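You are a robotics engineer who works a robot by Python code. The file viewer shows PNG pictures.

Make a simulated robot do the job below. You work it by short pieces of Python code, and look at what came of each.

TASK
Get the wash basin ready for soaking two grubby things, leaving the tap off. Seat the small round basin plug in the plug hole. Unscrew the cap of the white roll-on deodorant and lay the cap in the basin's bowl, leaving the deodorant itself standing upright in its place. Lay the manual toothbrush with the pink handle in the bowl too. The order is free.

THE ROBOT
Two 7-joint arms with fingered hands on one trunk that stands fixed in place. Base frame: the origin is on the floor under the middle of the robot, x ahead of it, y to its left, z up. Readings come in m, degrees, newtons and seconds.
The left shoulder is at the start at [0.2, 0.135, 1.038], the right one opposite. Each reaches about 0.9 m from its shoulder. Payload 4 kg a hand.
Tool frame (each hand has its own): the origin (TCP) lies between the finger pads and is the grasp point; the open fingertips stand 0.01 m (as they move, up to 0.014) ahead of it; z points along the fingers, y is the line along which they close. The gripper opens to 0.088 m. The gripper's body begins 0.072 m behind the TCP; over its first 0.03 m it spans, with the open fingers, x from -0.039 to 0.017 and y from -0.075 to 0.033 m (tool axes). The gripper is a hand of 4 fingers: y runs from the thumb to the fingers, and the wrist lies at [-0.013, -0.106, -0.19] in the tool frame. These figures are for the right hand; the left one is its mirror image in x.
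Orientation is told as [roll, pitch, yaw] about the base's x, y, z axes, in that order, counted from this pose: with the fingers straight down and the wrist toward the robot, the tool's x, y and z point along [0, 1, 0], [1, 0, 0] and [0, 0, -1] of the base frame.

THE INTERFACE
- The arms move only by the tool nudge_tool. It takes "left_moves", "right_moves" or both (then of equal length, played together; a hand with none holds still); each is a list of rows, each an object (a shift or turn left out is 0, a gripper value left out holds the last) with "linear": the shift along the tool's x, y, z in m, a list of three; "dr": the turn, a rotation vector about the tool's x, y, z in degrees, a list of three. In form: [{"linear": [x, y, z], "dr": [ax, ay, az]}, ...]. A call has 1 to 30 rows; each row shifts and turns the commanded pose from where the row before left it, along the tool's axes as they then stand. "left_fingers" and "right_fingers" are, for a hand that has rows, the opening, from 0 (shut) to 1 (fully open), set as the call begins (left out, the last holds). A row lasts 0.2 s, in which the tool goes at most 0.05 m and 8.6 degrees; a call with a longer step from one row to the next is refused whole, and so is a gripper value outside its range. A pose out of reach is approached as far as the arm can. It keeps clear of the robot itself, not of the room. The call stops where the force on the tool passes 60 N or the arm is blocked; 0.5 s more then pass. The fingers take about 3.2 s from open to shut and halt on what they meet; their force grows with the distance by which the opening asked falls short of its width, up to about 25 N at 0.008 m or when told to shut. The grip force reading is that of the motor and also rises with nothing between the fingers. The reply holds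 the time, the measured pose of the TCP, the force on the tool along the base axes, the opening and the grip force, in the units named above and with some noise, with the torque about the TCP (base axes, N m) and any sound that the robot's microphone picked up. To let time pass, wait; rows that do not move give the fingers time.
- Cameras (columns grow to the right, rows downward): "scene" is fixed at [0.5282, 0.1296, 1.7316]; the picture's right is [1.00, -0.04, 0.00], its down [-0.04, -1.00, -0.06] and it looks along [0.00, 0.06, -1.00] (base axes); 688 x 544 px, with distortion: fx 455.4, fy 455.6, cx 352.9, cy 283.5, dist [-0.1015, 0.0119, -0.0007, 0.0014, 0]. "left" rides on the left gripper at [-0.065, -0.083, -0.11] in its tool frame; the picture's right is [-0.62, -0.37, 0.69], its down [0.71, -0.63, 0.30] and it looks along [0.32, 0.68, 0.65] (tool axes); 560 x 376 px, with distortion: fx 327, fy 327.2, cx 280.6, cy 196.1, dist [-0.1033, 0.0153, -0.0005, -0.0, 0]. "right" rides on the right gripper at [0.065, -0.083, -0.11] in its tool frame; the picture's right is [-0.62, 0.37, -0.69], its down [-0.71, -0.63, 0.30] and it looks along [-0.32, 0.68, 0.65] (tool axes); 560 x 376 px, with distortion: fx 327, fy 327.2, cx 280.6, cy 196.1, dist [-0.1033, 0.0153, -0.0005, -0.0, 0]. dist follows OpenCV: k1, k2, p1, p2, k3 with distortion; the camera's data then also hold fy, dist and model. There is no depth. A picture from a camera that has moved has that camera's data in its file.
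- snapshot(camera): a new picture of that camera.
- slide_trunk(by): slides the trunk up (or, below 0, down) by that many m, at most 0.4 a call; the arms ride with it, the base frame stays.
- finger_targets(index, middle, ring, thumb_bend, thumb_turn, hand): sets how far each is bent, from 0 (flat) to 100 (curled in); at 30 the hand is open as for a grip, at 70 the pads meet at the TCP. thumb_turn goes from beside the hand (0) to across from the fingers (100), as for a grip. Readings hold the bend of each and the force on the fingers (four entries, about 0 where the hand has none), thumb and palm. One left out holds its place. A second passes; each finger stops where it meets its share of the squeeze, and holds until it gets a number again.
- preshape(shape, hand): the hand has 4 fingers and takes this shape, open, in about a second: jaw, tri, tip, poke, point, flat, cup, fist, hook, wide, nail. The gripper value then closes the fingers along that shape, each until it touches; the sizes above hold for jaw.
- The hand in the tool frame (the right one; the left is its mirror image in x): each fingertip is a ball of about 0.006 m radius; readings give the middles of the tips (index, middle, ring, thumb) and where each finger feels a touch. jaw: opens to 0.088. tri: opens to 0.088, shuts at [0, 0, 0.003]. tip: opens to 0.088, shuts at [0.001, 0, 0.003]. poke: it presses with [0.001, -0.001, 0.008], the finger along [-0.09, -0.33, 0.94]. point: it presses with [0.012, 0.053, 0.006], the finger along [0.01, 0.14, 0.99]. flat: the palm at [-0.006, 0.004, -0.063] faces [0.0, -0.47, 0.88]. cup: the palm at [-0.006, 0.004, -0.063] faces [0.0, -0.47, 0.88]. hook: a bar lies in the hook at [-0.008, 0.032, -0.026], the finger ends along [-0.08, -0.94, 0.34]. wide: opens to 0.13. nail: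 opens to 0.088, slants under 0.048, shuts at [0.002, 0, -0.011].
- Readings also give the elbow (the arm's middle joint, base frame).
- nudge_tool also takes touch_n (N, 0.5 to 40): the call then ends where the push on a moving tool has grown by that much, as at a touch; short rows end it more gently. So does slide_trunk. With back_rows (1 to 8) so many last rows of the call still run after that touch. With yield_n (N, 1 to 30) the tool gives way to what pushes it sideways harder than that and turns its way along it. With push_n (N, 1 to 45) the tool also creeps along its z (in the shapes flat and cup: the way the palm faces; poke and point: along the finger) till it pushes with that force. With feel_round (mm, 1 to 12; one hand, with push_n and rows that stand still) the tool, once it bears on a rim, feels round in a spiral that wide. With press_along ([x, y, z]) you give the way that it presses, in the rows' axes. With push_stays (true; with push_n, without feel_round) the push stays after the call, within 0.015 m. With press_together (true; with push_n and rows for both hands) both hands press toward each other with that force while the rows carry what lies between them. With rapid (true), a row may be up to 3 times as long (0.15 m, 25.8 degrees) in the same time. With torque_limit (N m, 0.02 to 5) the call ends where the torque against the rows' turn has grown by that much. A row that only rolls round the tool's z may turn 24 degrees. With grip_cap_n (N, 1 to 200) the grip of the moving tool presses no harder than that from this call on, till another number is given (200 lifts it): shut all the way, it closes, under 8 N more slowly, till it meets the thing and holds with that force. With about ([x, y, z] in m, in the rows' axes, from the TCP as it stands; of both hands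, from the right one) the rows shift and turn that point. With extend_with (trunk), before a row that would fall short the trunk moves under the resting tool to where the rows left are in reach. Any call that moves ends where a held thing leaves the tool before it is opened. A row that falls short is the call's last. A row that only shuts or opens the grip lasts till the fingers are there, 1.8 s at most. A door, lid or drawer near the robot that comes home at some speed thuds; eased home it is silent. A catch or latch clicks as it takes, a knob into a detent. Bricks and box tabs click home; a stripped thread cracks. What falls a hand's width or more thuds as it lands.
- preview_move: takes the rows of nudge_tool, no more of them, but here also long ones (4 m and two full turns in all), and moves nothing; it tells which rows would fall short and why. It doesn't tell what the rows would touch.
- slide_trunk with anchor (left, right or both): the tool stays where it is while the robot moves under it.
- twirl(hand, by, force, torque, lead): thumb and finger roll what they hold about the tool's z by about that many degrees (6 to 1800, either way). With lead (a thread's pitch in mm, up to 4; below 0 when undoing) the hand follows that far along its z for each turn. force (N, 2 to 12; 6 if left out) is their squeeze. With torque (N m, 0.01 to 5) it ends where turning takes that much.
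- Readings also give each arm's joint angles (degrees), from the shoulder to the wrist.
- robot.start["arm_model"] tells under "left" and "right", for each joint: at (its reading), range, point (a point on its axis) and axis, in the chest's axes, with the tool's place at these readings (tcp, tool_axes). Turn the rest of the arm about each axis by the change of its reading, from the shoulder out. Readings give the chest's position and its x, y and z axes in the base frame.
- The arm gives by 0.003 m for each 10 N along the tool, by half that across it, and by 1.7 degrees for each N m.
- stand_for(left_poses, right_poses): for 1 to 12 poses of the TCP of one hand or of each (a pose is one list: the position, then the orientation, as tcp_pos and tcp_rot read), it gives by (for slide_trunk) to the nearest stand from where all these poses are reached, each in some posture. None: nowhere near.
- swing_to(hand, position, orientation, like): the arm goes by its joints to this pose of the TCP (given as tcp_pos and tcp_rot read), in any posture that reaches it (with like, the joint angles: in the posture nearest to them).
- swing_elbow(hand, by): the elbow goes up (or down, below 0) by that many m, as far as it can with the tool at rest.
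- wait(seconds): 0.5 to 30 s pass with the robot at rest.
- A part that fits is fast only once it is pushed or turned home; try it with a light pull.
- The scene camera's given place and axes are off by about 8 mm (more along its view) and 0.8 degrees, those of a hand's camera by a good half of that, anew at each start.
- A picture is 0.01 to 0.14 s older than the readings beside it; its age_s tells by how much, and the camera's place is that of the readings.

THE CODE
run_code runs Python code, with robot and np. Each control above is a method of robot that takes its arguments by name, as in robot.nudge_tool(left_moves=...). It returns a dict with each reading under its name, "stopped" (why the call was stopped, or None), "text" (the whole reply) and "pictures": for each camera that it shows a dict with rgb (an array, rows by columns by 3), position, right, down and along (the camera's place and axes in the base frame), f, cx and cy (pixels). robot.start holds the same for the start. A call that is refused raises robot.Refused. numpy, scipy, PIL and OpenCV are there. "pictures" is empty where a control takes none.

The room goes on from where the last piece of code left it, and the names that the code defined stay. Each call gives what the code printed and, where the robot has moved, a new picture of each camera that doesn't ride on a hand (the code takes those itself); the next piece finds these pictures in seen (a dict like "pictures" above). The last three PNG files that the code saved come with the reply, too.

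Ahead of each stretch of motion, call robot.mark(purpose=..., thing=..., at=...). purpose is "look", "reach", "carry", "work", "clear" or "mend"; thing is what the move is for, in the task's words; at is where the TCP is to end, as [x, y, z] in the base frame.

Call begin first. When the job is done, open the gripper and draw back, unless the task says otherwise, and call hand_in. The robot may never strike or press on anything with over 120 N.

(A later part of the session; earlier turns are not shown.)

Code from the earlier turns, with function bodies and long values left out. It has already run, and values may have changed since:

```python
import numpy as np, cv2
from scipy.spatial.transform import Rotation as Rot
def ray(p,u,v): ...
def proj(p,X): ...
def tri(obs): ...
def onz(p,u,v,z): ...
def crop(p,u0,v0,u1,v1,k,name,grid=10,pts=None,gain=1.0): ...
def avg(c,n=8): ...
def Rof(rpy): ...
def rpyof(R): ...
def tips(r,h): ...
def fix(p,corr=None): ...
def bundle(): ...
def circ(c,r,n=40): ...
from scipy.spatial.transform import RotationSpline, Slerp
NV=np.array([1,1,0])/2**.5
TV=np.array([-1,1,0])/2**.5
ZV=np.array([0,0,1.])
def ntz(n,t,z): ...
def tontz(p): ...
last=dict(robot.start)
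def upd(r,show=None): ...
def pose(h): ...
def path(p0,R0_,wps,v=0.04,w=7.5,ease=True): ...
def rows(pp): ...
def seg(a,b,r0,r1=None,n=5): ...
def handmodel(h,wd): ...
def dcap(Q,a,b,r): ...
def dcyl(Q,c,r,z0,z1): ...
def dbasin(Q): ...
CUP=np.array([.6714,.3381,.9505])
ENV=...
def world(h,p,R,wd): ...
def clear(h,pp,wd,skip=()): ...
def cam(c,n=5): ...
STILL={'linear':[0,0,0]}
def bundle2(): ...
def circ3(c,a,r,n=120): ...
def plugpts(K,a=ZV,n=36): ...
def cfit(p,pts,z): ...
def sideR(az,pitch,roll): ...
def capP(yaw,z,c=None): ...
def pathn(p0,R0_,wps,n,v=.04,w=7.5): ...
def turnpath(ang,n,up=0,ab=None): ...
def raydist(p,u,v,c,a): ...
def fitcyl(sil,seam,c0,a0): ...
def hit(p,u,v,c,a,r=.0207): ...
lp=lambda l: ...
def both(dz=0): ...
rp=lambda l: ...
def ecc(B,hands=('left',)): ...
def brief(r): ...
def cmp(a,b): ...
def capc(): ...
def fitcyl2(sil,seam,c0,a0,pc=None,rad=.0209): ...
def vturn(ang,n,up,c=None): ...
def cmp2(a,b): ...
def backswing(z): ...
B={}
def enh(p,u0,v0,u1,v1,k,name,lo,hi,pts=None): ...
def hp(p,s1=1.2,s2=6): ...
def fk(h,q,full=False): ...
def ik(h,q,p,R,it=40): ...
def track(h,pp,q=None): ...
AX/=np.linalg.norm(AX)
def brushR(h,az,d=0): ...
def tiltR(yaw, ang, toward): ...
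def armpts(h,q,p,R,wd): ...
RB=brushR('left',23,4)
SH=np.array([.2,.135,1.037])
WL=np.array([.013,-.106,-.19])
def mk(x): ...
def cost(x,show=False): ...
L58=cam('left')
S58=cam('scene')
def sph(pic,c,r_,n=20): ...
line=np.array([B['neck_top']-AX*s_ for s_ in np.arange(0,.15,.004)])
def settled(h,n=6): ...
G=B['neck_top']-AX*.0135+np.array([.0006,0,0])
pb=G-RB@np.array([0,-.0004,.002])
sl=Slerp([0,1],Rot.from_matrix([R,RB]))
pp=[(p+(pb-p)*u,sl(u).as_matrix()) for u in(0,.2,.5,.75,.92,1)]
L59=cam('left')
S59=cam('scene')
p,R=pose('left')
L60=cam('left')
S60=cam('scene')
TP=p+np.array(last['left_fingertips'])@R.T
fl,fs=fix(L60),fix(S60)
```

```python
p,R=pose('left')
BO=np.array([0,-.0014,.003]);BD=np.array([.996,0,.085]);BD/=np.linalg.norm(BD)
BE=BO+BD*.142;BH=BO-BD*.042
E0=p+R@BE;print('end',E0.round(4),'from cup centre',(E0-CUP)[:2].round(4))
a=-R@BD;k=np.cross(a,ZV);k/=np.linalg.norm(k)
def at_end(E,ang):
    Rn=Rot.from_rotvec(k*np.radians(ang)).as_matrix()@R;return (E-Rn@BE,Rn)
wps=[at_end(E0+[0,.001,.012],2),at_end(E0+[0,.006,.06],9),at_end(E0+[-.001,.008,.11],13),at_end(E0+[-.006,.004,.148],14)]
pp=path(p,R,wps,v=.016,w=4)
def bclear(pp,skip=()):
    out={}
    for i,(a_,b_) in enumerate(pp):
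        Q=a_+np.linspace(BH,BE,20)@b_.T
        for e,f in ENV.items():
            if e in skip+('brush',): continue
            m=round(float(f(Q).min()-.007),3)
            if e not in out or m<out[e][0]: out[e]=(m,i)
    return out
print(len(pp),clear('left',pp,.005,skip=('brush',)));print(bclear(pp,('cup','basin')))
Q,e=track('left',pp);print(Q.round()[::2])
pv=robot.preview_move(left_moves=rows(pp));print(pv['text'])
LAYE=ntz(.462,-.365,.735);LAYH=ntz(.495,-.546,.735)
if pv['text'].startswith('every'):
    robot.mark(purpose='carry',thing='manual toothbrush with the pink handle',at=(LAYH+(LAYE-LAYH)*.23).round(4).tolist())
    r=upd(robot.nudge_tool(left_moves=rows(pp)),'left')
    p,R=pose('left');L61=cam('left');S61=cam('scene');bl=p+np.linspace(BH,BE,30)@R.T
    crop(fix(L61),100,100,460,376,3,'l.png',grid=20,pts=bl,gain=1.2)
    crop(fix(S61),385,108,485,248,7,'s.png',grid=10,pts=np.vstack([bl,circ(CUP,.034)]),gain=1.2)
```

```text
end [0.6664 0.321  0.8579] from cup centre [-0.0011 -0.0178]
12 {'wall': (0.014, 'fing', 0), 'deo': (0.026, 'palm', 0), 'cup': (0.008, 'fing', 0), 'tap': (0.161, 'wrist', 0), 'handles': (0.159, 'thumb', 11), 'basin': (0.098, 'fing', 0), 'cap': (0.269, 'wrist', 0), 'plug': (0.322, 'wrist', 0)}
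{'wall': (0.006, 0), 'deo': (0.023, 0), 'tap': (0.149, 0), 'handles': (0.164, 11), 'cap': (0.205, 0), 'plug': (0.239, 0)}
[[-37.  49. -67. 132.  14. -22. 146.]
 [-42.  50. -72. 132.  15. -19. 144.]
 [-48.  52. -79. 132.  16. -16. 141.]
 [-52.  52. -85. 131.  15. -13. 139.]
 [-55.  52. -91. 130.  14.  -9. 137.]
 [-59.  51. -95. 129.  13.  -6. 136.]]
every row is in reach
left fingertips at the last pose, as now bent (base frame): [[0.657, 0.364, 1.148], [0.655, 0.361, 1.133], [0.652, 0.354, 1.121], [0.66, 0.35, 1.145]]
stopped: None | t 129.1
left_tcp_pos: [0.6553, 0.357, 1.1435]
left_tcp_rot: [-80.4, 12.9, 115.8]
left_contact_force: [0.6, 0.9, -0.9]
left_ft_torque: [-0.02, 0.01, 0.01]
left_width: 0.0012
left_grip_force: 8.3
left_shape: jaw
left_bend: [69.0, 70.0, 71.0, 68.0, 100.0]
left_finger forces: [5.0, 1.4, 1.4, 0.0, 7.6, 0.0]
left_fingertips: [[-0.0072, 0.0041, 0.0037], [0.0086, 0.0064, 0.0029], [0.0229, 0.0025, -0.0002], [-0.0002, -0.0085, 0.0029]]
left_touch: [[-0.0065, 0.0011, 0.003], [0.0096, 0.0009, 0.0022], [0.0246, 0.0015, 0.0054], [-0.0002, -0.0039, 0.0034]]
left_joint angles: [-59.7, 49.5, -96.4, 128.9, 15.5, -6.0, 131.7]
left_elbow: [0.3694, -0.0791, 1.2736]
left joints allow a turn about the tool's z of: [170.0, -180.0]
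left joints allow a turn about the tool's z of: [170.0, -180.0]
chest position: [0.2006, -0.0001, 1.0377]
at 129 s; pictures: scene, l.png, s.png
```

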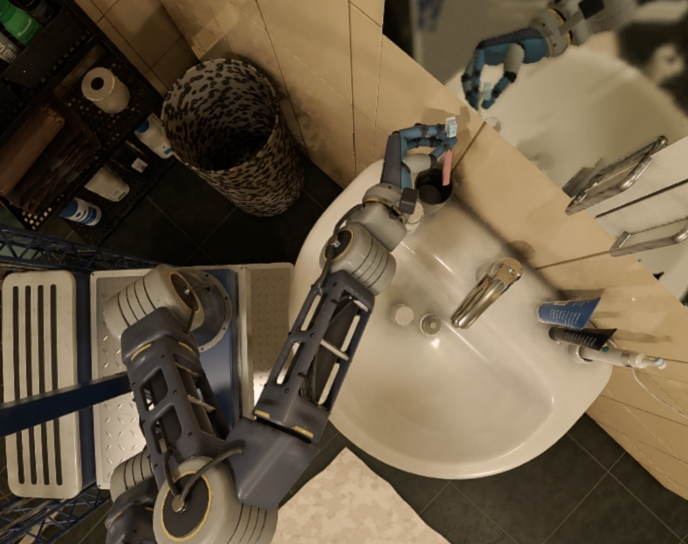

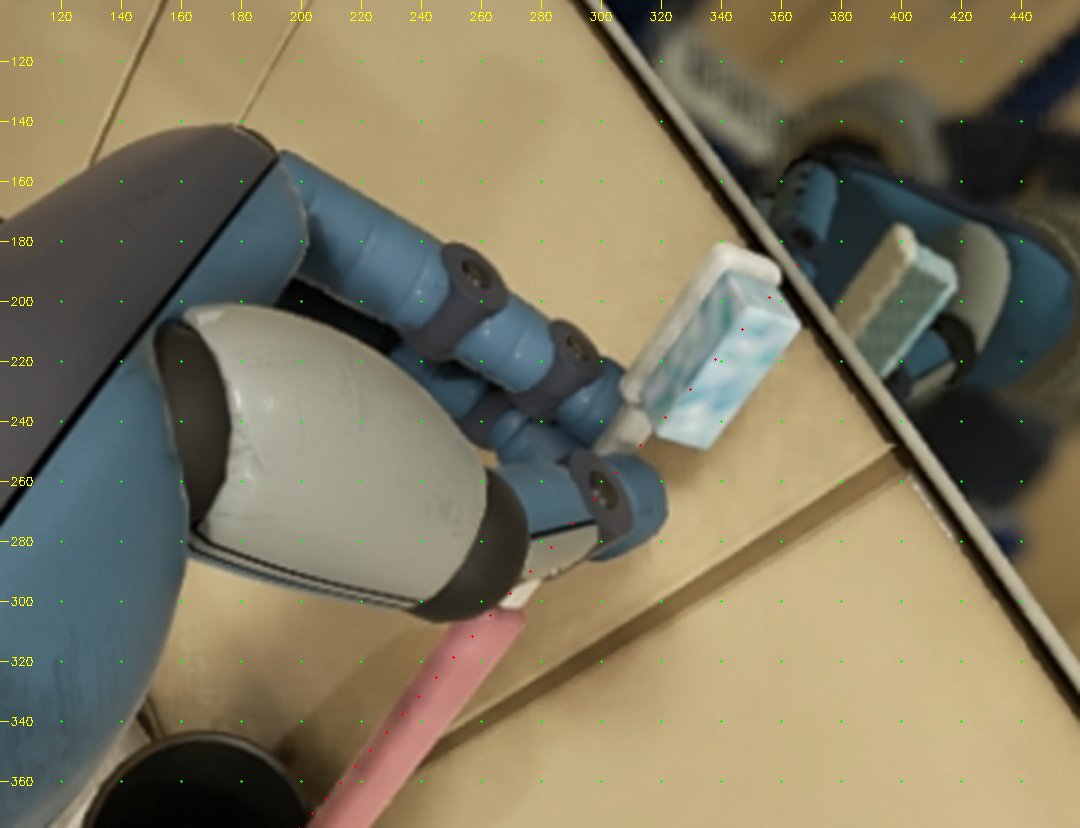

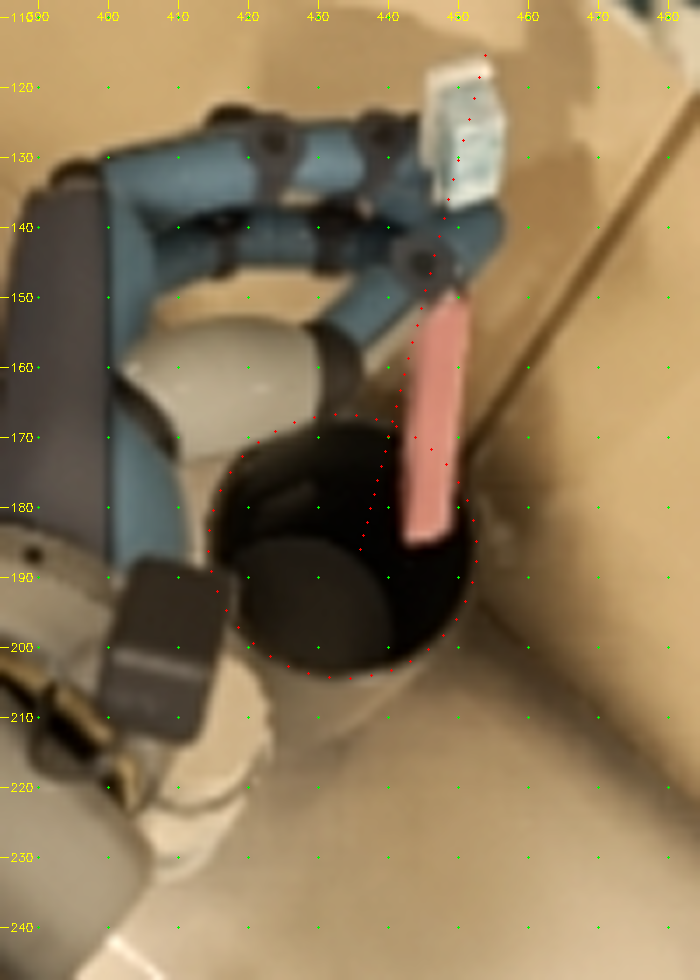

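```python
L62=cam('left');S62=cam('scene')
print(np.abs(L62['rgb'][150:376,180:380].astype(float)-L61['rgb'][150:376,180:380]).mean())
crop(fix(L62),180,160,400,376,4,'l.png',grid=10,gain=1.2)
crop(fix(S62),425,108,475,195,11,'s.png',grid=10,gain=1.2)
```

```text
4.159078171091445
at 129 s; pictures: l.png, s.png
```

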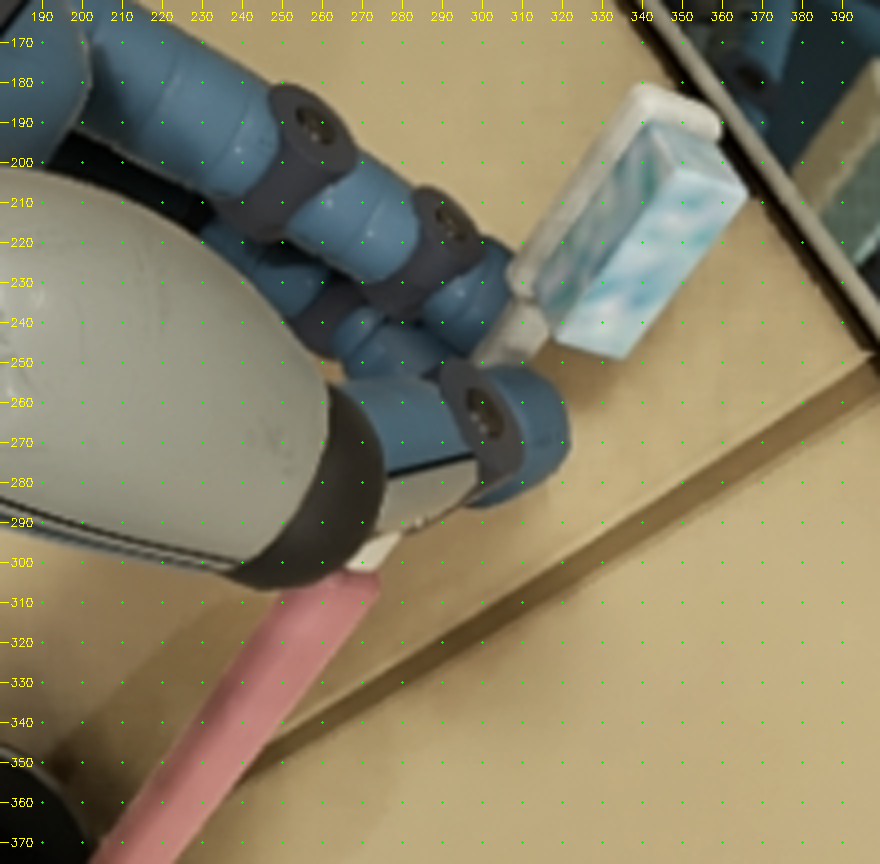

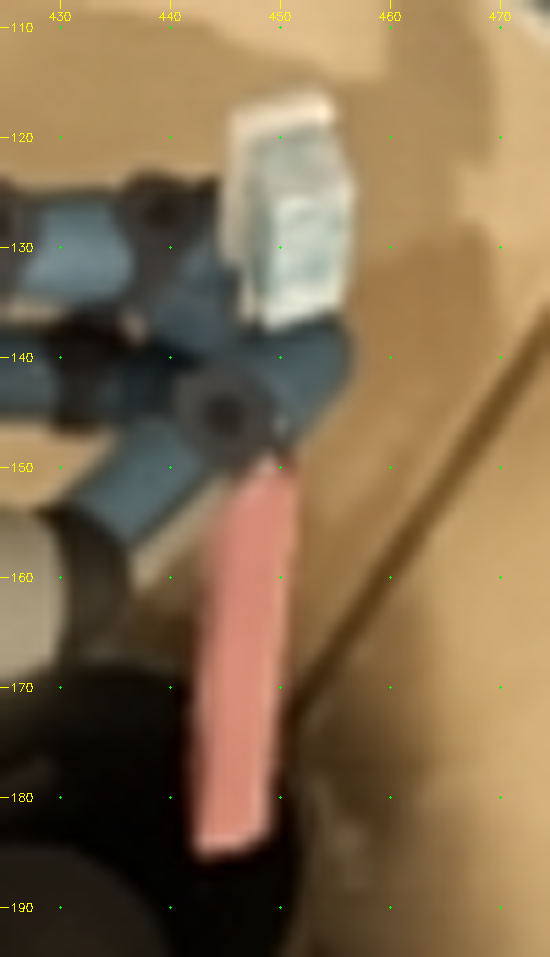

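```python
p,R=pose('left');fl,fs=fix(L62),fix(S62)
def pl_(pic,a,b):
    o,d1=ray(pic,*a);_,d2=ray(pic,*b);n=np.cross(d1,d2);return o,n/np.linalg.norm(n)
o1,n1=pl_(fl,(350,186),(212,375));o2,n2=pl_(fs,(450.3,117.3),(445.6,184))
d=np.cross(n1,n2);d/=np.linalg.norm(d);d*=-np.sign(d[2]);print('plane angle',np.degrees(np.arccos(abs(n1@n2))),'dir tool',R.T@d)
for uv in((450.3,117.3),(445.6,182.3)):
    o,dd=ray(fs,*uv);x=o+dd*((o1-o)@n1)/(dd@n1);print(x.round(4),(R.T@(x-p)).round(4))
x,e=tri([(fl,350,186),(fs,450.3,117.3)]);print((R.T@(x-p)).round(4),e)
```

```text
plane angle 15.760349877480282 dir tool [0.97325634 0.02286502 0.22858104]
[0.6566 0.3714 1.168 ] [-0.0275  0.0066  0.0029]
[0.6859 0.3393 0.9674] [0.1724 0.0108 0.0493]
[-0.0381  0.0012 -0.0044] [0.001, 0.001]
at 129 s; pictures: none, as the robot has not moved
```

```python
BD=np.array([.981,0,.195]);BD/=np.linalg.norm(BD);BE=BO+BD*.143;BH=BO-BD*.040
def floorz(Q):
    Q=np.atleast_2d(Q);dn=np.clip(.544-Q@NV,0,None);dt=Q@TV+.425
    rho=np.hypot(dn/.215,dt/.275);return .709+.061*rho**1.5+.04*np.minimum(rho,1.1)**5
def layR(yaw,el):
    h=np.array([-np.sin(np.radians(yaw)),np.cos(np.radians(yaw)),0]);y=np.array([np.cos(np.radians(yaw)),np.sin(np.radians(yaw)),0])
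    b=h*np.cos(np.radians(el))-ZV*np.sin(np.radians(el));Y=np.array([0,1.,0])
    return np.c_[b,y,np.cross(b,y)]@np.c_[BD,Y,np.cross(BD,Y)].T
YAW=55
LAYE=ntz(.458,-.355,0);LAYE[2]=floorz(LAYE)[0]+.006
def lay(el,h): Rn=layR(YAW,el);return (LAYE+ZV*h-Rn@BE,Rn)
pf,Rf_=lay(0,0);print('end',tontz(LAYE),'tcp',tontz(pf),floorz(pf),'head',tontz(pf+Rf_@BH),floorz(pf+Rf_@BH)+.006)
print({k:round(float((v[:,2]-floorz(v[:,:3])-v[:,3]).min()),3) for k,v in world('left',pf,Rf_,.025).items()})
ps,Rs_=lay(58,.03)
sl=Slerp([0,1],Rot.from_matrix([R,Rs_]))
def viaE(E,u): Rn=sl(u).as_matrix();return (E-Rn@BE,Rn)
E=p+R@BE;print(tontz(E))
wps=[viaE(ntz(.62,-.29,1.0),.1),viaE(ntz(.525,-.335,.92),.45),(ps,Rs_)]
ppc=path(p,R,wps,v=.028,w=5)
ppl=path(ps,Rs_,[lay(40,.018),lay(20,.012),lay(4,.01),lay(0,0)],v=.02,w=6)
print(len(ppc),len(ppl),clear('left',ppc+ppl,.005,skip=('brush',)));print(bclear(ppc+ppl))
Q,e=track('left',ppc+ppl);print(e)
for q,(a,b) in list(zip(Q,ppc+ppl))[::2]: print(q.round(),a.round(3),np.linalg.norm(a+b@WL-SH).round(3),fk('left',q,True)[2][3].round(2))
print(robot.preview_move(left_moves=rows(ppc+ppl[1:]))['text'])
```

```text
end [ 0.458  -0.355   0.7359] tcp [ 0.4843 -0.4962  0.7388] [0.72357668] head [ 0.4898 -0.5352  0.7359] [0.73583035]
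{'fing': 0.008, 'thumb': 0.002, 'palm': 0.072, 'wrist': 0.086, 'cam': 0.035}
[ 0.7115 -0.2448  1.004 ]
18 12 {'wall': (0.028, 'fing', 0), 'deo': (0.119, 'fing', 8), 'cup': (0.158, 'fing', 0), 'tap': (0.035, 'fing', 12), 'handles': (0.14, 'thumb', 3), 'basin': (0.003, 'fing', 29), 'cap': (0.083, 'fing', 29), 'plug': (0.04, 'fing', 29)}
{'wall': (0.03, 0), 'deo': (0.025, 2), 'cup': (0.046, 0), 'tap': (0.039, 12), 'handles': (0.139, 5), 'basin': (0.005, 29), 'cap': (0.028, 21), 'plug': (0.043, 28)}
0.005343464912906281
[-59.  50. -96. 129.  16.  -6. 132.] [0.655 0.357 1.144] 0.363 [ 0.37 -0.08  1.27]
[ -69.   51. -101.  132.   15.   -3.  131.] [0.644 0.312 1.146] 0.345 [ 0.33 -0.11  1.27]
[ -80.   55. -104.  136.   15.   -0.  131.] [0.633 0.254 1.14 ] 0.327 [ 0.29 -0.14  1.25]
[ -88.   54. -102.  140.   13.   -4.  128.] [0.631 0.201 1.114] 0.305 [ 0.25 -0.15  1.26]
[-91.  53. -96. 143.  11.  -9. 127.] [0.634 0.154 1.074] 0.289 [ 0.23 -0.15  1.26]
[-90.  52. -88. 145.   9. -16. 126.] [0.636 0.116 1.03 ] 0.277 [ 0.23 -0.15  1.26]
[-87.  52. -79. 146.   5. -24. 125.] [0.637 0.084 0.984] 0.27 [ 0.25 -0.15  1.26]
[-82.  53. -71. 146.   1. -32. 124.] [0.637 0.057 0.937] 0.27 [ 0.28 -0.15  1.24]
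[-77.  56. -64. 145.  -3. -38. 123.] [0.636 0.036 0.897] 0.275 [ 0.3  -0.16  1.23]
[-76.  56. -63. 145.  -4. -39. 123.] [0.636 0.032 0.889] 0.277 [ 0.3  -0.16  1.22]
[-75.  55. -61. 138. -10. -26. 121.] [0.651 0.021 0.868] 0.316 [ 0.31 -0.15  1.23]
[-69.  54. -54. 127. -17.  -9. 120.] [0.669 0.008 0.839] 0.372 [ 0.34 -0.14  1.23]
[-60.  54. -43. 115. -23.   9. 116.] [ 0.683 -0.001  0.808] 0.427 [ 0.37 -0.12  1.23]
[-52.  56. -33. 103. -24.  26. 109.] [ 0.691 -0.007  0.778] 0.48 [ 0.41 -0.1   1.21]
[-47.  62. -27.  94. -23.  37. 103.] [ 0.693 -0.008  0.746] 0.519 [ 0.44 -0.1   1.18]
every row is in reach
left fingertips at the last pose, as now bent (base frame): [[0.701, -0.008, 0.734], [0.69, 0.002, 0.738], [0.678, 0.007, 0.743], [0.69, -0.015, 0.737]]
at 129 s; pictures: scene
```

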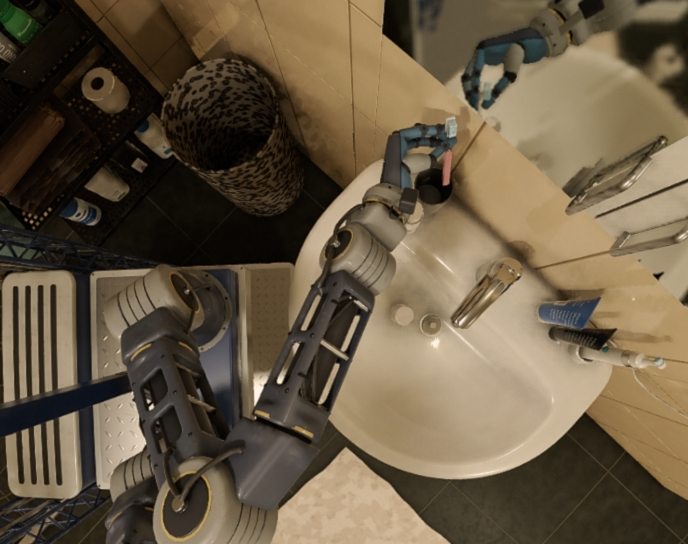

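```python
def lay(el,h,yaw=None): Rn=layR(YAW+el*.25 if yaw is None else yaw,el);return (LAYE+ZV*h-Rn@BE,Rn)
ps,Rs_=lay(50,.03)
sl=Slerp([0,1],Rot.from_matrix([R,Rs_]))
wps=[viaE(ntz(.62,-.295,1.0),.14),viaE(ntz(.51,-.335,.92),.55),(ps,Rs_)]
ppc=path(p,R,wps,v=.028,w=5)
ppl=path(ps,Rs_,[lay(35,.018),lay(20,.012),lay(4,.01),lay(0,0)],v=.02,w=6)
print(len(ppc),len(ppl),clear('left',ppc+ppl,.005,skip=('brush',)));print(bclear(ppc+ppl))
Q,e=track('left',ppc+ppl);print(e)
bb=armpts('right',last['right_joint angles'],*pose('right'),.06)
for q,(a,b) in list(zip(Q,ppc+ppl))[::2]:
    aa=armpts('left',q,a,b,.01)
    print(q.round(),a.round(3),np.linalg.norm(a+b@WL-SH).round(3),(np.linalg.norm(aa[:,None,:3]-bb[None,:,:3],axis=2)-aa[:,None,3]-bb[None,:,3]).min().round(3))
print(robot.preview_move(left_moves=rows(ppc+ppl[1:]))['text'])
```

```text
18 11 {'wall': (0.028, 'fing', 0), 'deo': (0.128, 'fing', 7), 'cup': (0.158, 'fing', 0), 'tap': (0.024, 'fing', 12), 'handles': (0.132, 'thumb', 4), 'basin': (0.003, 'fing', 28), 'cap': (0.079, 'fing', 23), 'plug': (0.04, 'fing', 28)}
{'wall': (0.03, 0), 'deo': (0.027, 2), 'cup': (0.046, 0), 'tap': (0.022, 13), 'handles': (0.126, 5), 'basin': (0.005, 28), 'cap': (0.026, 20), 'plug': (0.043, 27)}
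0.00015598504692500577
[-59.  50. -96. 129.  16.  -6. 132.] [0.655 0.357 1.144] 0.363 0.062
[ -68.   51. -100.  131.   15.   -2.  131.] [0.65  0.312 1.146] 0.352 0.019
[ -78.   54. -103.  133.   14.    2.  130.] [0.644 0.255 1.142] 0.341 -0.032
[ -86.   53. -103.  135.   11.    3.  127.] [0.642 0.201 1.12 ] 0.329 -0.048
[-91.  52. -98. 137.   9.   2. 124.] [0.642 0.154 1.084] 0.32 -0.047
[-91.  51. -91. 138.   7.  -1. 123.] [0.645 0.116 1.039] 0.315 -0.046
[-88.  51. -82. 138.   6.  -5. 122.] [0.649 0.086 0.988] 0.314 -0.052
[-82.  52. -71. 137.   4. -10. 121.] [0.653 0.061 0.935] 0.319 -0.054
[-77.  54. -63. 135.   2. -13. 120.] [0.658 0.043 0.888] 0.329 -0.045
[-76.  55. -62. 135.   1. -14. 120.] [0.659 0.04  0.878] 0.332 -0.041
[-71.  54. -57. 127.  -4.  -5. 116.] [0.672 0.029 0.854] 0.368 -0.016
[-63.  55. -48. 117.  -9.   7. 111.] [0.686 0.016 0.822] 0.417 0.02
[-56.  57. -40. 107. -13.  20. 105.] [0.693 0.004 0.792] 0.464 0.051
[-51.  61. -34.  96. -14.  33.  98.] [ 0.694 -0.006  0.76 ] 0.508 0.068
[-50.  65. -32.  92. -14.  37.  96.] [ 0.693 -0.008  0.739] 0.526 0.072
every row is in reach
left fingertips at the last pose, as now bent (base frame): [[0.701, -0.009, 0.734], [0.69, 0.001, 0.738], [0.678, 0.006, 0.743], [0.69, -0.015, 0.737]]
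at 129 s; pictures: scene
```

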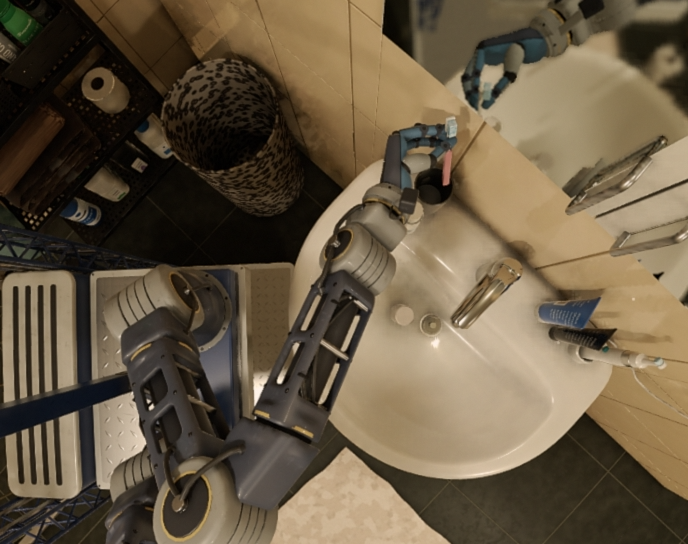

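```python
wps=[viaE(ntz(.612,-.30,1.0),.14),viaE(ntz(.492,-.33,.92),.55),(ps,Rs_)]
ppc=path(p,R,wps,v=.026,w=5)
print(len(ppc),clear('left',ppc,.005,skip=('brush',)));print(bclear(ppc))
pv=robot.preview_move(left_moves=rows(ppc+ppl[1:]));print(pv['text'])
if pv['text'].startswith('every'):
    r=upd(robot.nudge_tool(left_moves=rows(ppc)),'left')
    p,R=pose('left');L63=cam('left');S63=cam('scene');R63=cam('right');bl=p+np.linspace(BH,BE,30)@R.T
    crop(fix(L63),100,100,460,376,3,'l.png',grid=20,pts=bl,gain=1.2)
    crop(fix(S63),350,270,490,410,7,'s.png',grid=10,pts=bl,gain=1.1)
    crop(fix(R63),140,20,340,180,5,'r.png',grid=10,pts=bl)
    print(r['right_contact_force'],r['right_tcp_pos'],r['right_elbow'])
```

```text
19 {'wall': (0.028, 'fing', 0), 'deo': (0.133, 'fing', 5), 'cup': (0.158, 'fing', 0), 'tap': (0.032, 'fing', 17), 'handles': (0.131, 'thumb', 4), 'basin': (0.109, 'fing', 18), 'cap': (0.1, 'fing', 18), 'plug': (0.121, 'fing', 18)}
{'wall': (0.03, 0), 'deo': (0.028, 2), 'cup': (0.046, 0), 'tap': (0.033, 14), 'handles': (0.129, 4), 'basin': (0.034, 18), 'cap': (0.028, 18), 'plug': (0.081, 18)}
every row is in reach
left fingertips at the last pose, as now bent (base frame): [[0.701, -0.008, 0.734], [0.69, 0.002, 0.738], [0.678, 0.007, 0.744], [0.69, -0.015, 0.737]]
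stopped: None | t 135.3
left_tcp_pos: [0.6586, 0.0393, 0.8783]
left_tcp_rot: [-38.5, 0.1, 67.8]
left_contact_force: [-0.1, 0.1, 0.1]
left_ft_torque: [0.02, 0.02, 0.0]
left_width: 0.0004
left_grip_force: 7.6
left_shape: jaw
left_bend: [69.0, 70.0, 71.0, 69.0, 100.0]
left_finger forces: [5.4, 1.4, 0.8, 0.0, 7.5, 0.0]
left_fingertips: [[-0.0061, 0.0055, 0.0037], [0.0097, 0.006, 0.0032], [0.0234, 0.0022, 0.0003], [-0.0002, -0.0085, 0.0029]]
left_touch: [[-0.0059, 0.0011, 0.0031], [0.0089, 0.0016, 0.0029], [0.024, 0.0009, 0.0058], [-0.0001, -0.004, 0.0028]]
left_joint angles: [-55.9, 37.8, -35.0, 134.6, 56.2, -27.1, 54.7]
left_elbow: [0.3559, -0.0556, 1.3049]
left joints allow a turn about the tool's z of: [290.0, -10.0]
left joints allow a turn about the tool's z of: [290.0, -10.0]
chest position: [0.2006, -0.0002, 1.0371]
[-0.6, 0.1, 0.0] [0.5495, -0.3301, 1.041] [0.2874, -0.2615, 1.3642]
at 135 s; pictures: scene, l.png, s.png, r.png
```

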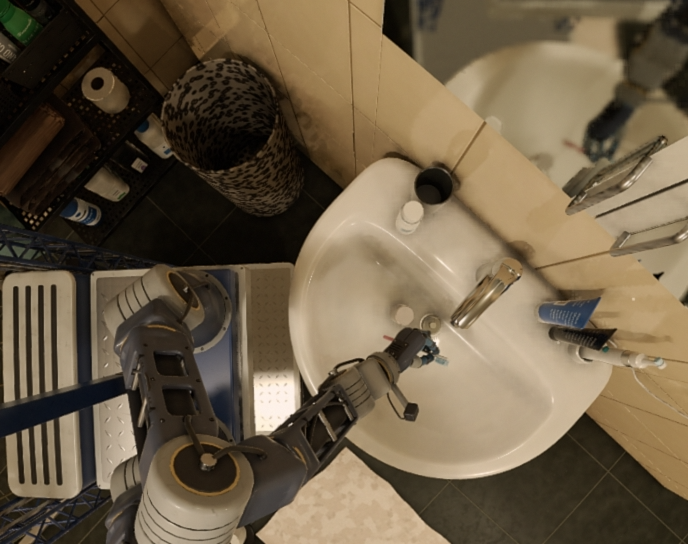

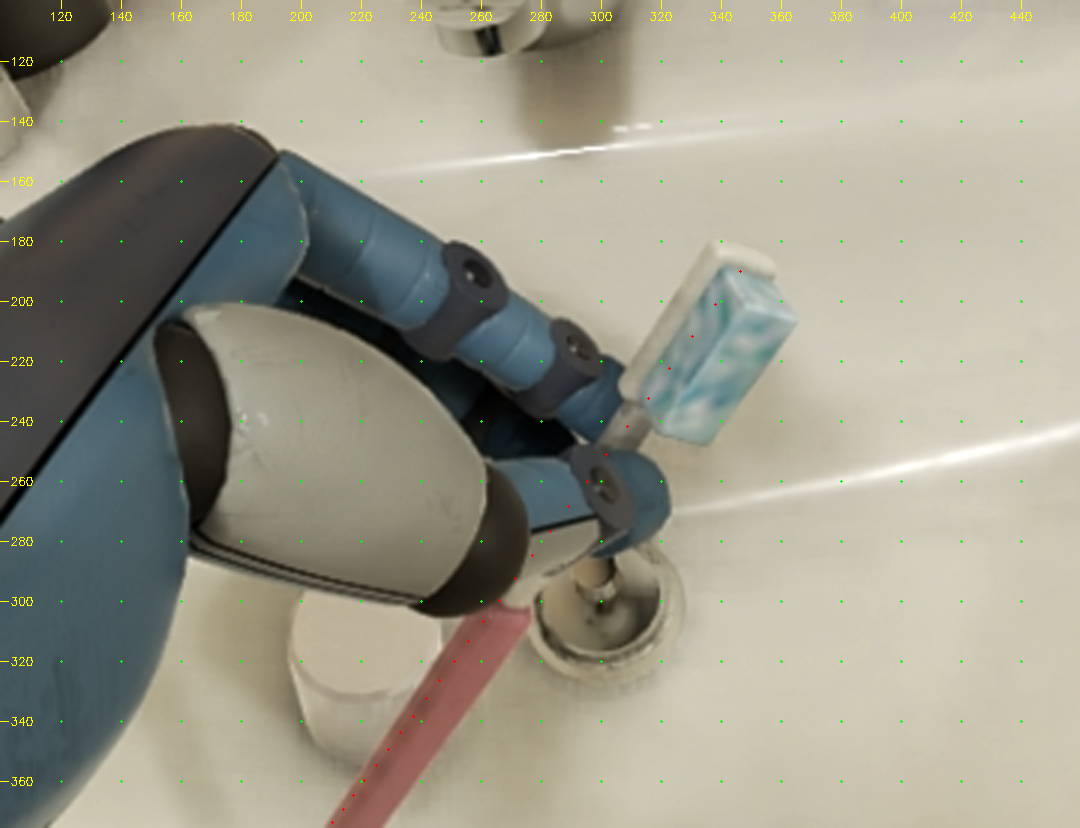

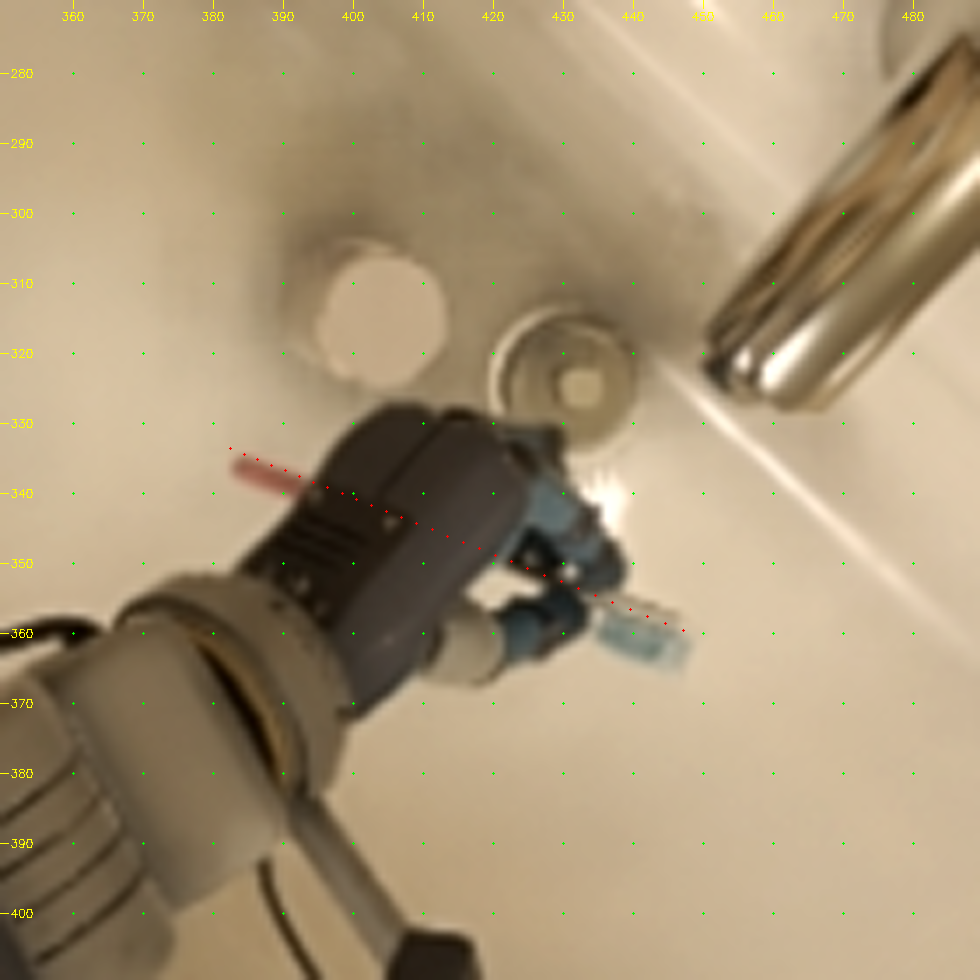

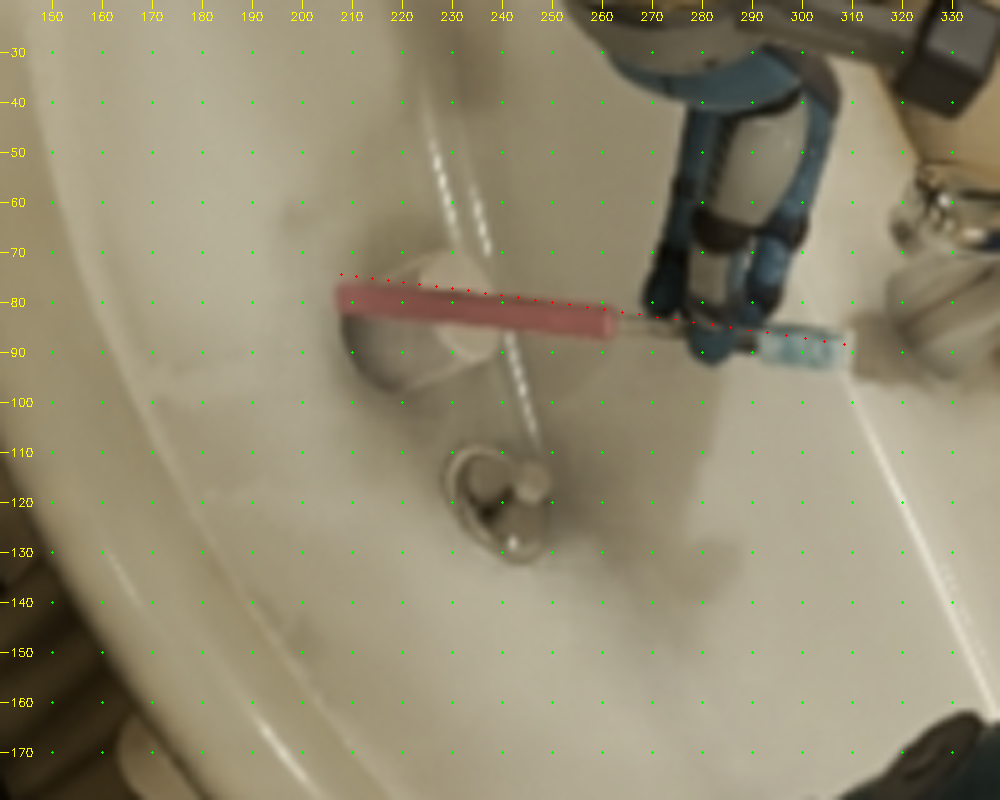

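```python
p,R=pose('left')
e1,x1=tri([(fix(S63),383.3,336),(fix(R63),207,78.7)]);e2,x2=tri([(fix(S63),447.5,360.3),(fix(R63),310,89.5)])
print(R.T@(e1-p),x1,R.T@(e2-p),x2)
BD=R.T@(e1-e2);print(np.linalg.norm(BD));BD/=np.linalg.norm(BD);print(BD);BD[1]=0;BD/=np.linalg.norm(BD)
BE=BO+BD*.144;BH=BO-BD*.041
ppl=path(p,R,[lay(35,.017),lay(20,.011),lay(3,.009)],v=.018,w=5.5)
print(clear('left',ppl,.005,skip=('brush',)));print(bclear(ppl))
pv=robot.preview_move(left_moves=rows(ppl));print(pv['text'])
if pv['text'].startswith('every'):
    r=upd(robot.nudge_tool(left_moves=rows(ppl)),'left')
    p,R=pose('left');L64=cam('left');S64=cam('scene');R64=cam('right');bl=p+np.linspace(BH,BE,30)@R.T
    crop(fix(L64),160,100,520,376,3,'l.png',grid=20,pts=bl,gain=1.2)
    crop(fix(S64),350,270,490,410,7,'s.png',grid=10,pts=bl,gain=1.1)
    crop(fix(R64),160,70,300,200,7,'r.png',grid=10,pts=bl,gain=1.2)
```

```text
[ 0.1394389  -0.00563545  0.03668151] [0.0005, 0.0005] [-0.0414565  -0.00229815 -0.00484119] [0.0011, 0.0011]
0.18562979286741663
[ 0.97449553 -0.01797826  0.22368557]
{'wall': (0.238, 'fing', 5), 'deo': (0.176, 'palm', 0), 'cup': (0.217, 'palm', 0), 'tap': (0.029, 'palm', 3), 'handles': (0.32, 'palm', 0), 'basin': (0.019, 'fing', 10), 'cap': (0.08, 'fing', 6), 'plug': (0.047, 'fing', 10)}
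{'wall': (0.251, 3), 'deo': (0.21, 0), 'cup': (0.249, 0), 'tap': (0.05, 0), 'handles': (0.343, 0), 'basin': (0.014, 8), 'cap': (0.026, 2), 'plug': (0.043, 9)}
every row is in reach
left fingertips at the last pose, as now bent (base frame): [[0.704, -0.005, 0.75], [0.691, 0.004, 0.754], [0.679, 0.008, 0.759], [0.692, -0.013, 0.753]]
stopped: None | t 138.2
left_tcp_pos: [0.6955, -0.0076, 0.7545]
left_tcp_rot: [9.8, 0.0, 55.9]
left_contact_force: [-0.2, 0.3, 0.4]
left_ft_torque: [0.0, 0.03, 0.02]
left_width: 0.0002
left_grip_force: 8.1
left_shape: jaw
left_bend: [67.0, 70.0, 71.0, 69.0, 100.0]
left_finger forces: [5.5, 1.2, 0.7, 0.0, 7.5, 0.0]
left_fingertips: [[-0.0046, 0.0052, 0.0034], [0.0097, 0.006, 0.0032], [0.0234, 0.0022, 0.0003], [-0.0003, -0.0077, 0.0034]]
left_touch: [[-0.0047, 0.001, 0.002], [0.0091, 0.0009, 0.0026], [0.0226, 0.0013, 0.0058], [-0.0006, -0.004, 0.0032]]
left_joint angles: [-30.8, 56.7, -4.0, 93.7, 130.1, -47.5, -58.4]
left_elbow: [0.476, -0.0251, 1.2045]
left joints allow a turn about the tool's z of: [40.0, -270.0]
left joints allow a turn about the tool's z of: [40.0, -270.0]
chest position: [0.2008, -0.0002, 1.0371]
at 138 s; pictures: scene, l.png, s.png, r.png
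```

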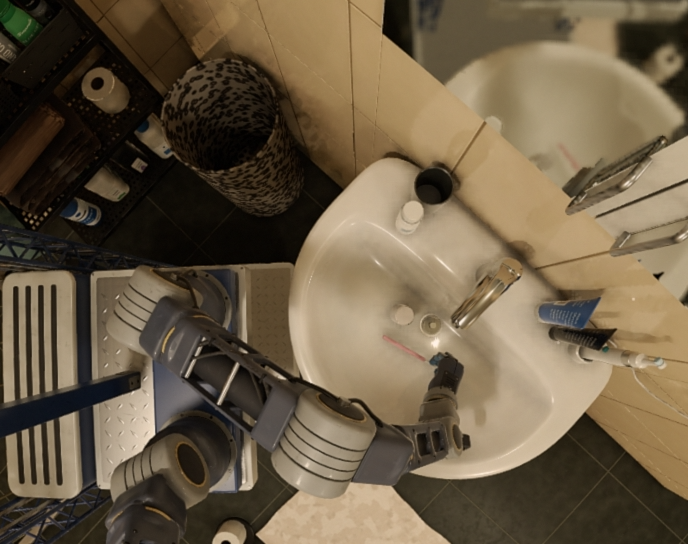

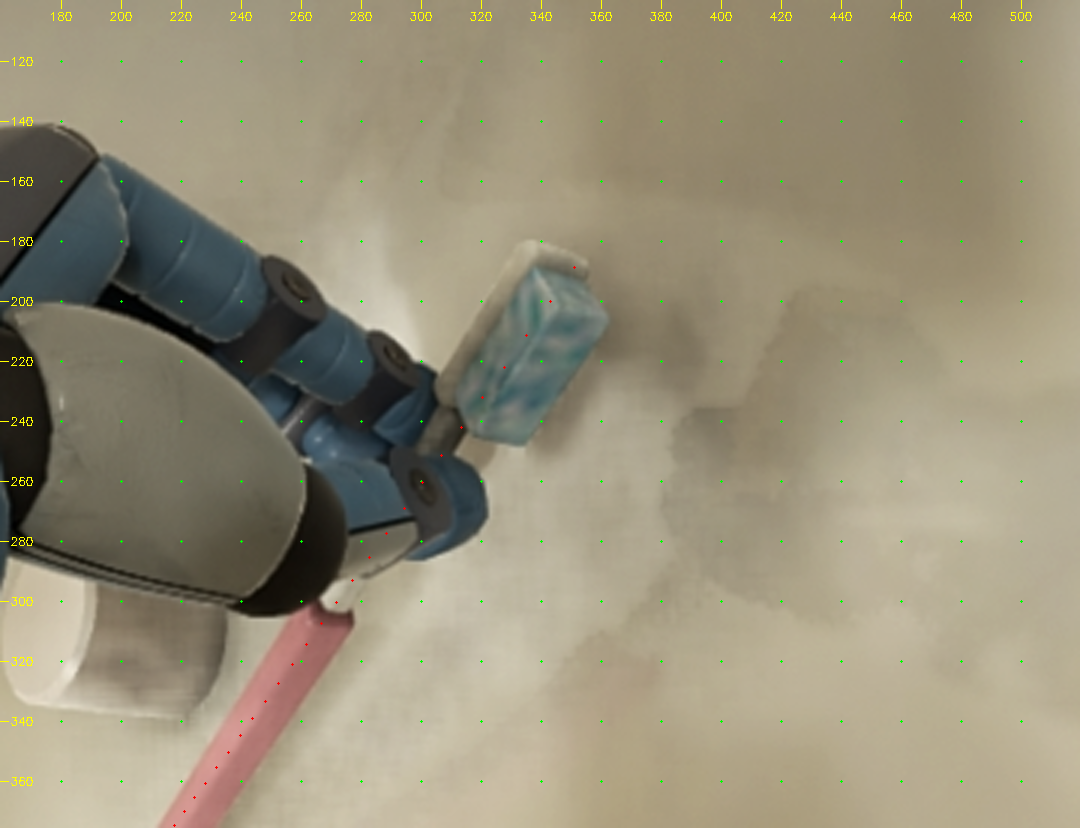

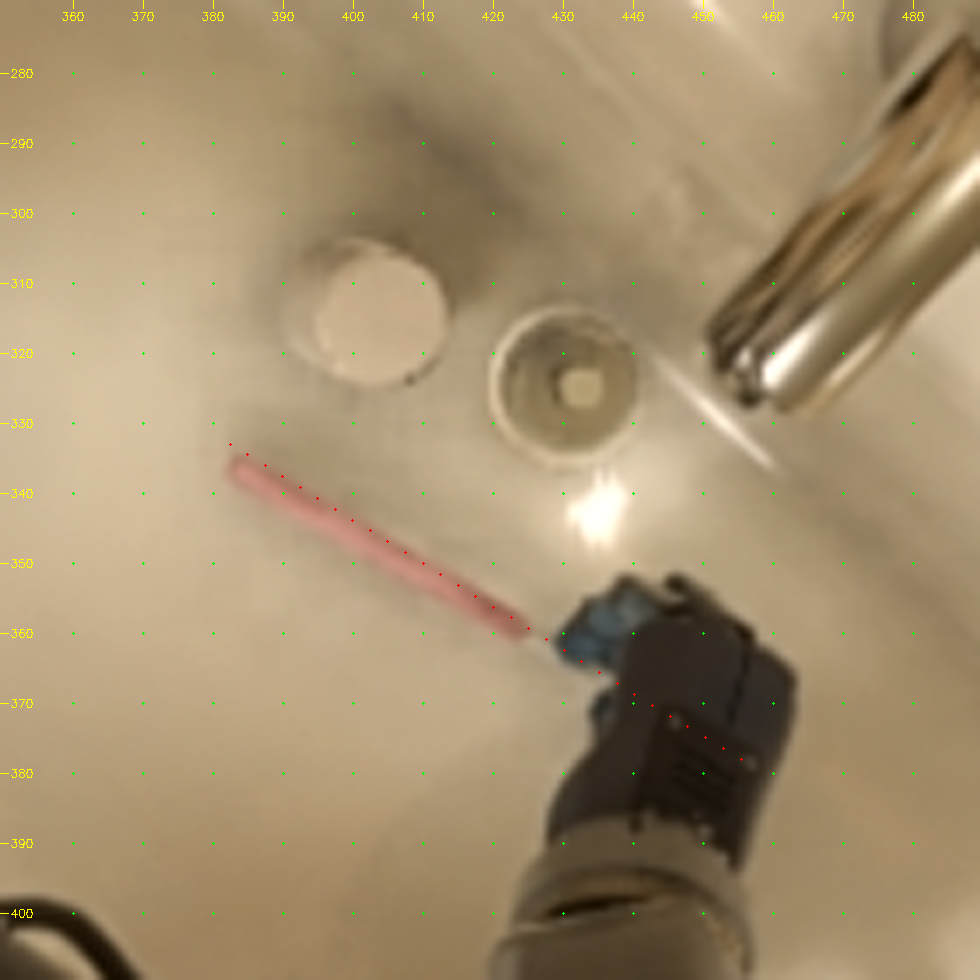

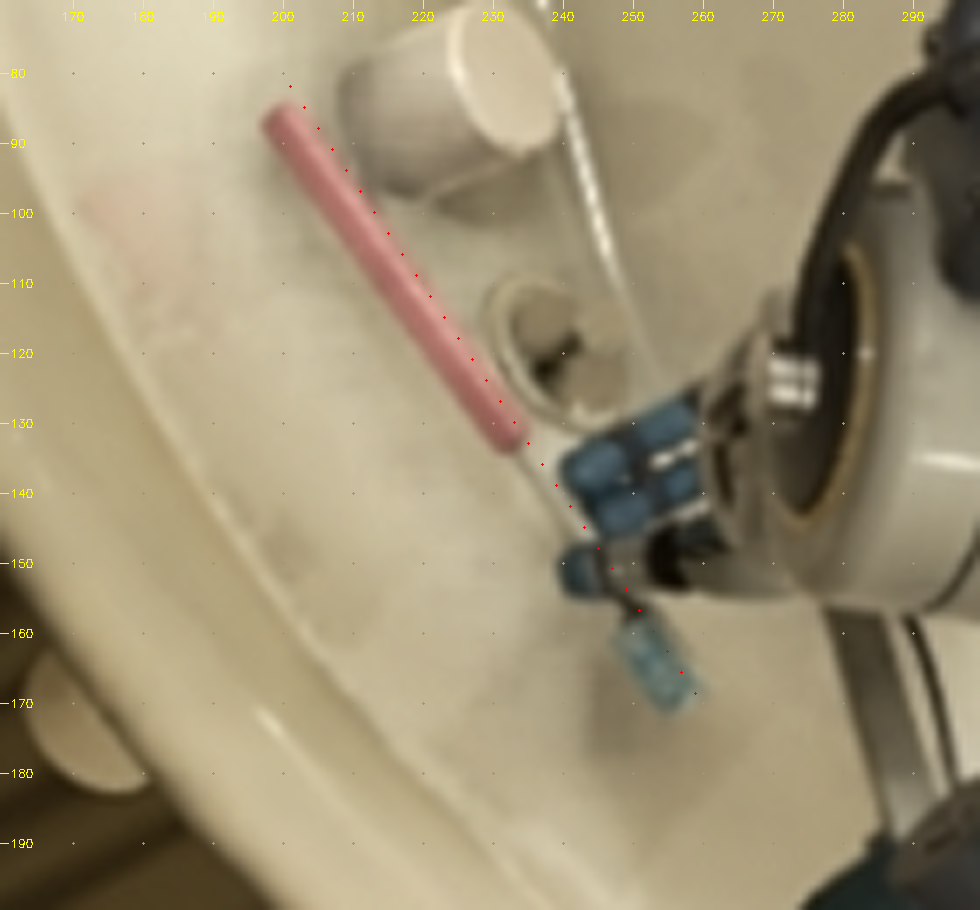

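```python
p,R=pose('left');pf,Rf_=lay(0,0);pf[:2]=p[:2]
sl=Slerp([0,1],Rot.from_matrix([R,Rf_]))
pp=[(p+(pf-p)*u,sl(u).as_matrix()) for u in np.linspace(0,1,7)]+[(pf-ZV*.002*i,Rf_) for i in range(1,6)]
pv=robot.preview_move(left_moves=rows(pp));print(pv['text'])
if pv['text'].startswith('every'):
    r=upd(robot.nudge_tool(left_moves=rows(pp),touch_n=1.5),'left')
    p,R=pose('left');L65=cam('left');S65=cam('scene');R65=cam('right');bl=p+np.linspace(BH,BE,30)@R.T
    crop(fix(L65),160,100,520,376,3,'l.png',grid=20,pts=bl,gain=1.2)
    crop(fix(R65),160,70,300,200,7,'r.png',grid=10,pts=bl,gain=1.2)
```

```text
every row is in reach
left fingertips at the last pose, as now bent (base frame): [[0.703, -0.005, 0.725], [0.691, 0.004, 0.729], [0.679, 0.008, 0.735], [0.691, -0.013, 0.727]]
stopped: stopped in row 9 (left hand): the force on the tool changed by as much as was asked; the commanded pose now lies on the row's line, as far along as the tool got | t 140.5
left_tcp_pos: [0.6967, -0.0066, 0.7377]
left_tcp_rot: [13.1, 0.2, 54.8]
left_contact_force: [0.0, 0.7, 1.4]
left_ft_torque: [0.01, 0.05, 0.0]
left_width: 0.0002
left_grip_force: 8.3
left_shape: jaw
left_bend: [67.0, 70.0, 71.0, 69.0, 100.0]
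left_finger forces: [5.6, 1.2, 1.0, 0.0, 7.6, 0.0]
left_fingertips: [[-0.0046, 0.0052, 0.0034], [0.0097, 0.006, 0.0032], [0.0234, 0.0022, 0.0003], [-0.0003, -0.0077, 0.0034]]
left_touch: [[-0.0051, 0.0015, 0.0029], [0.0086, 0.0018, 0.0025], [0.0207, 0.0003, 0.0053], [-0.0003, -0.0038, 0.0031]]
left_joint angles: [-30.8, 59.9, -3.9, 90.6, 131.3, -49.1, -61.7]
left_elbow: [0.484, -0.0296, 1.1859]
left joints allow a turn about the tool's z of: [50.0, -270.0]
left joints allow a turn about the tool's z of: [50.0, -270.0]
chest position: [0.2008, -0.0002, 1.0367]
stopped in row 9 (left hand): the force on the tool changed by as much as was asked; the commanded pose now lies on the row's line, as far along as the tool got
at 140 s; pictures: scene, l.png, r.png
```

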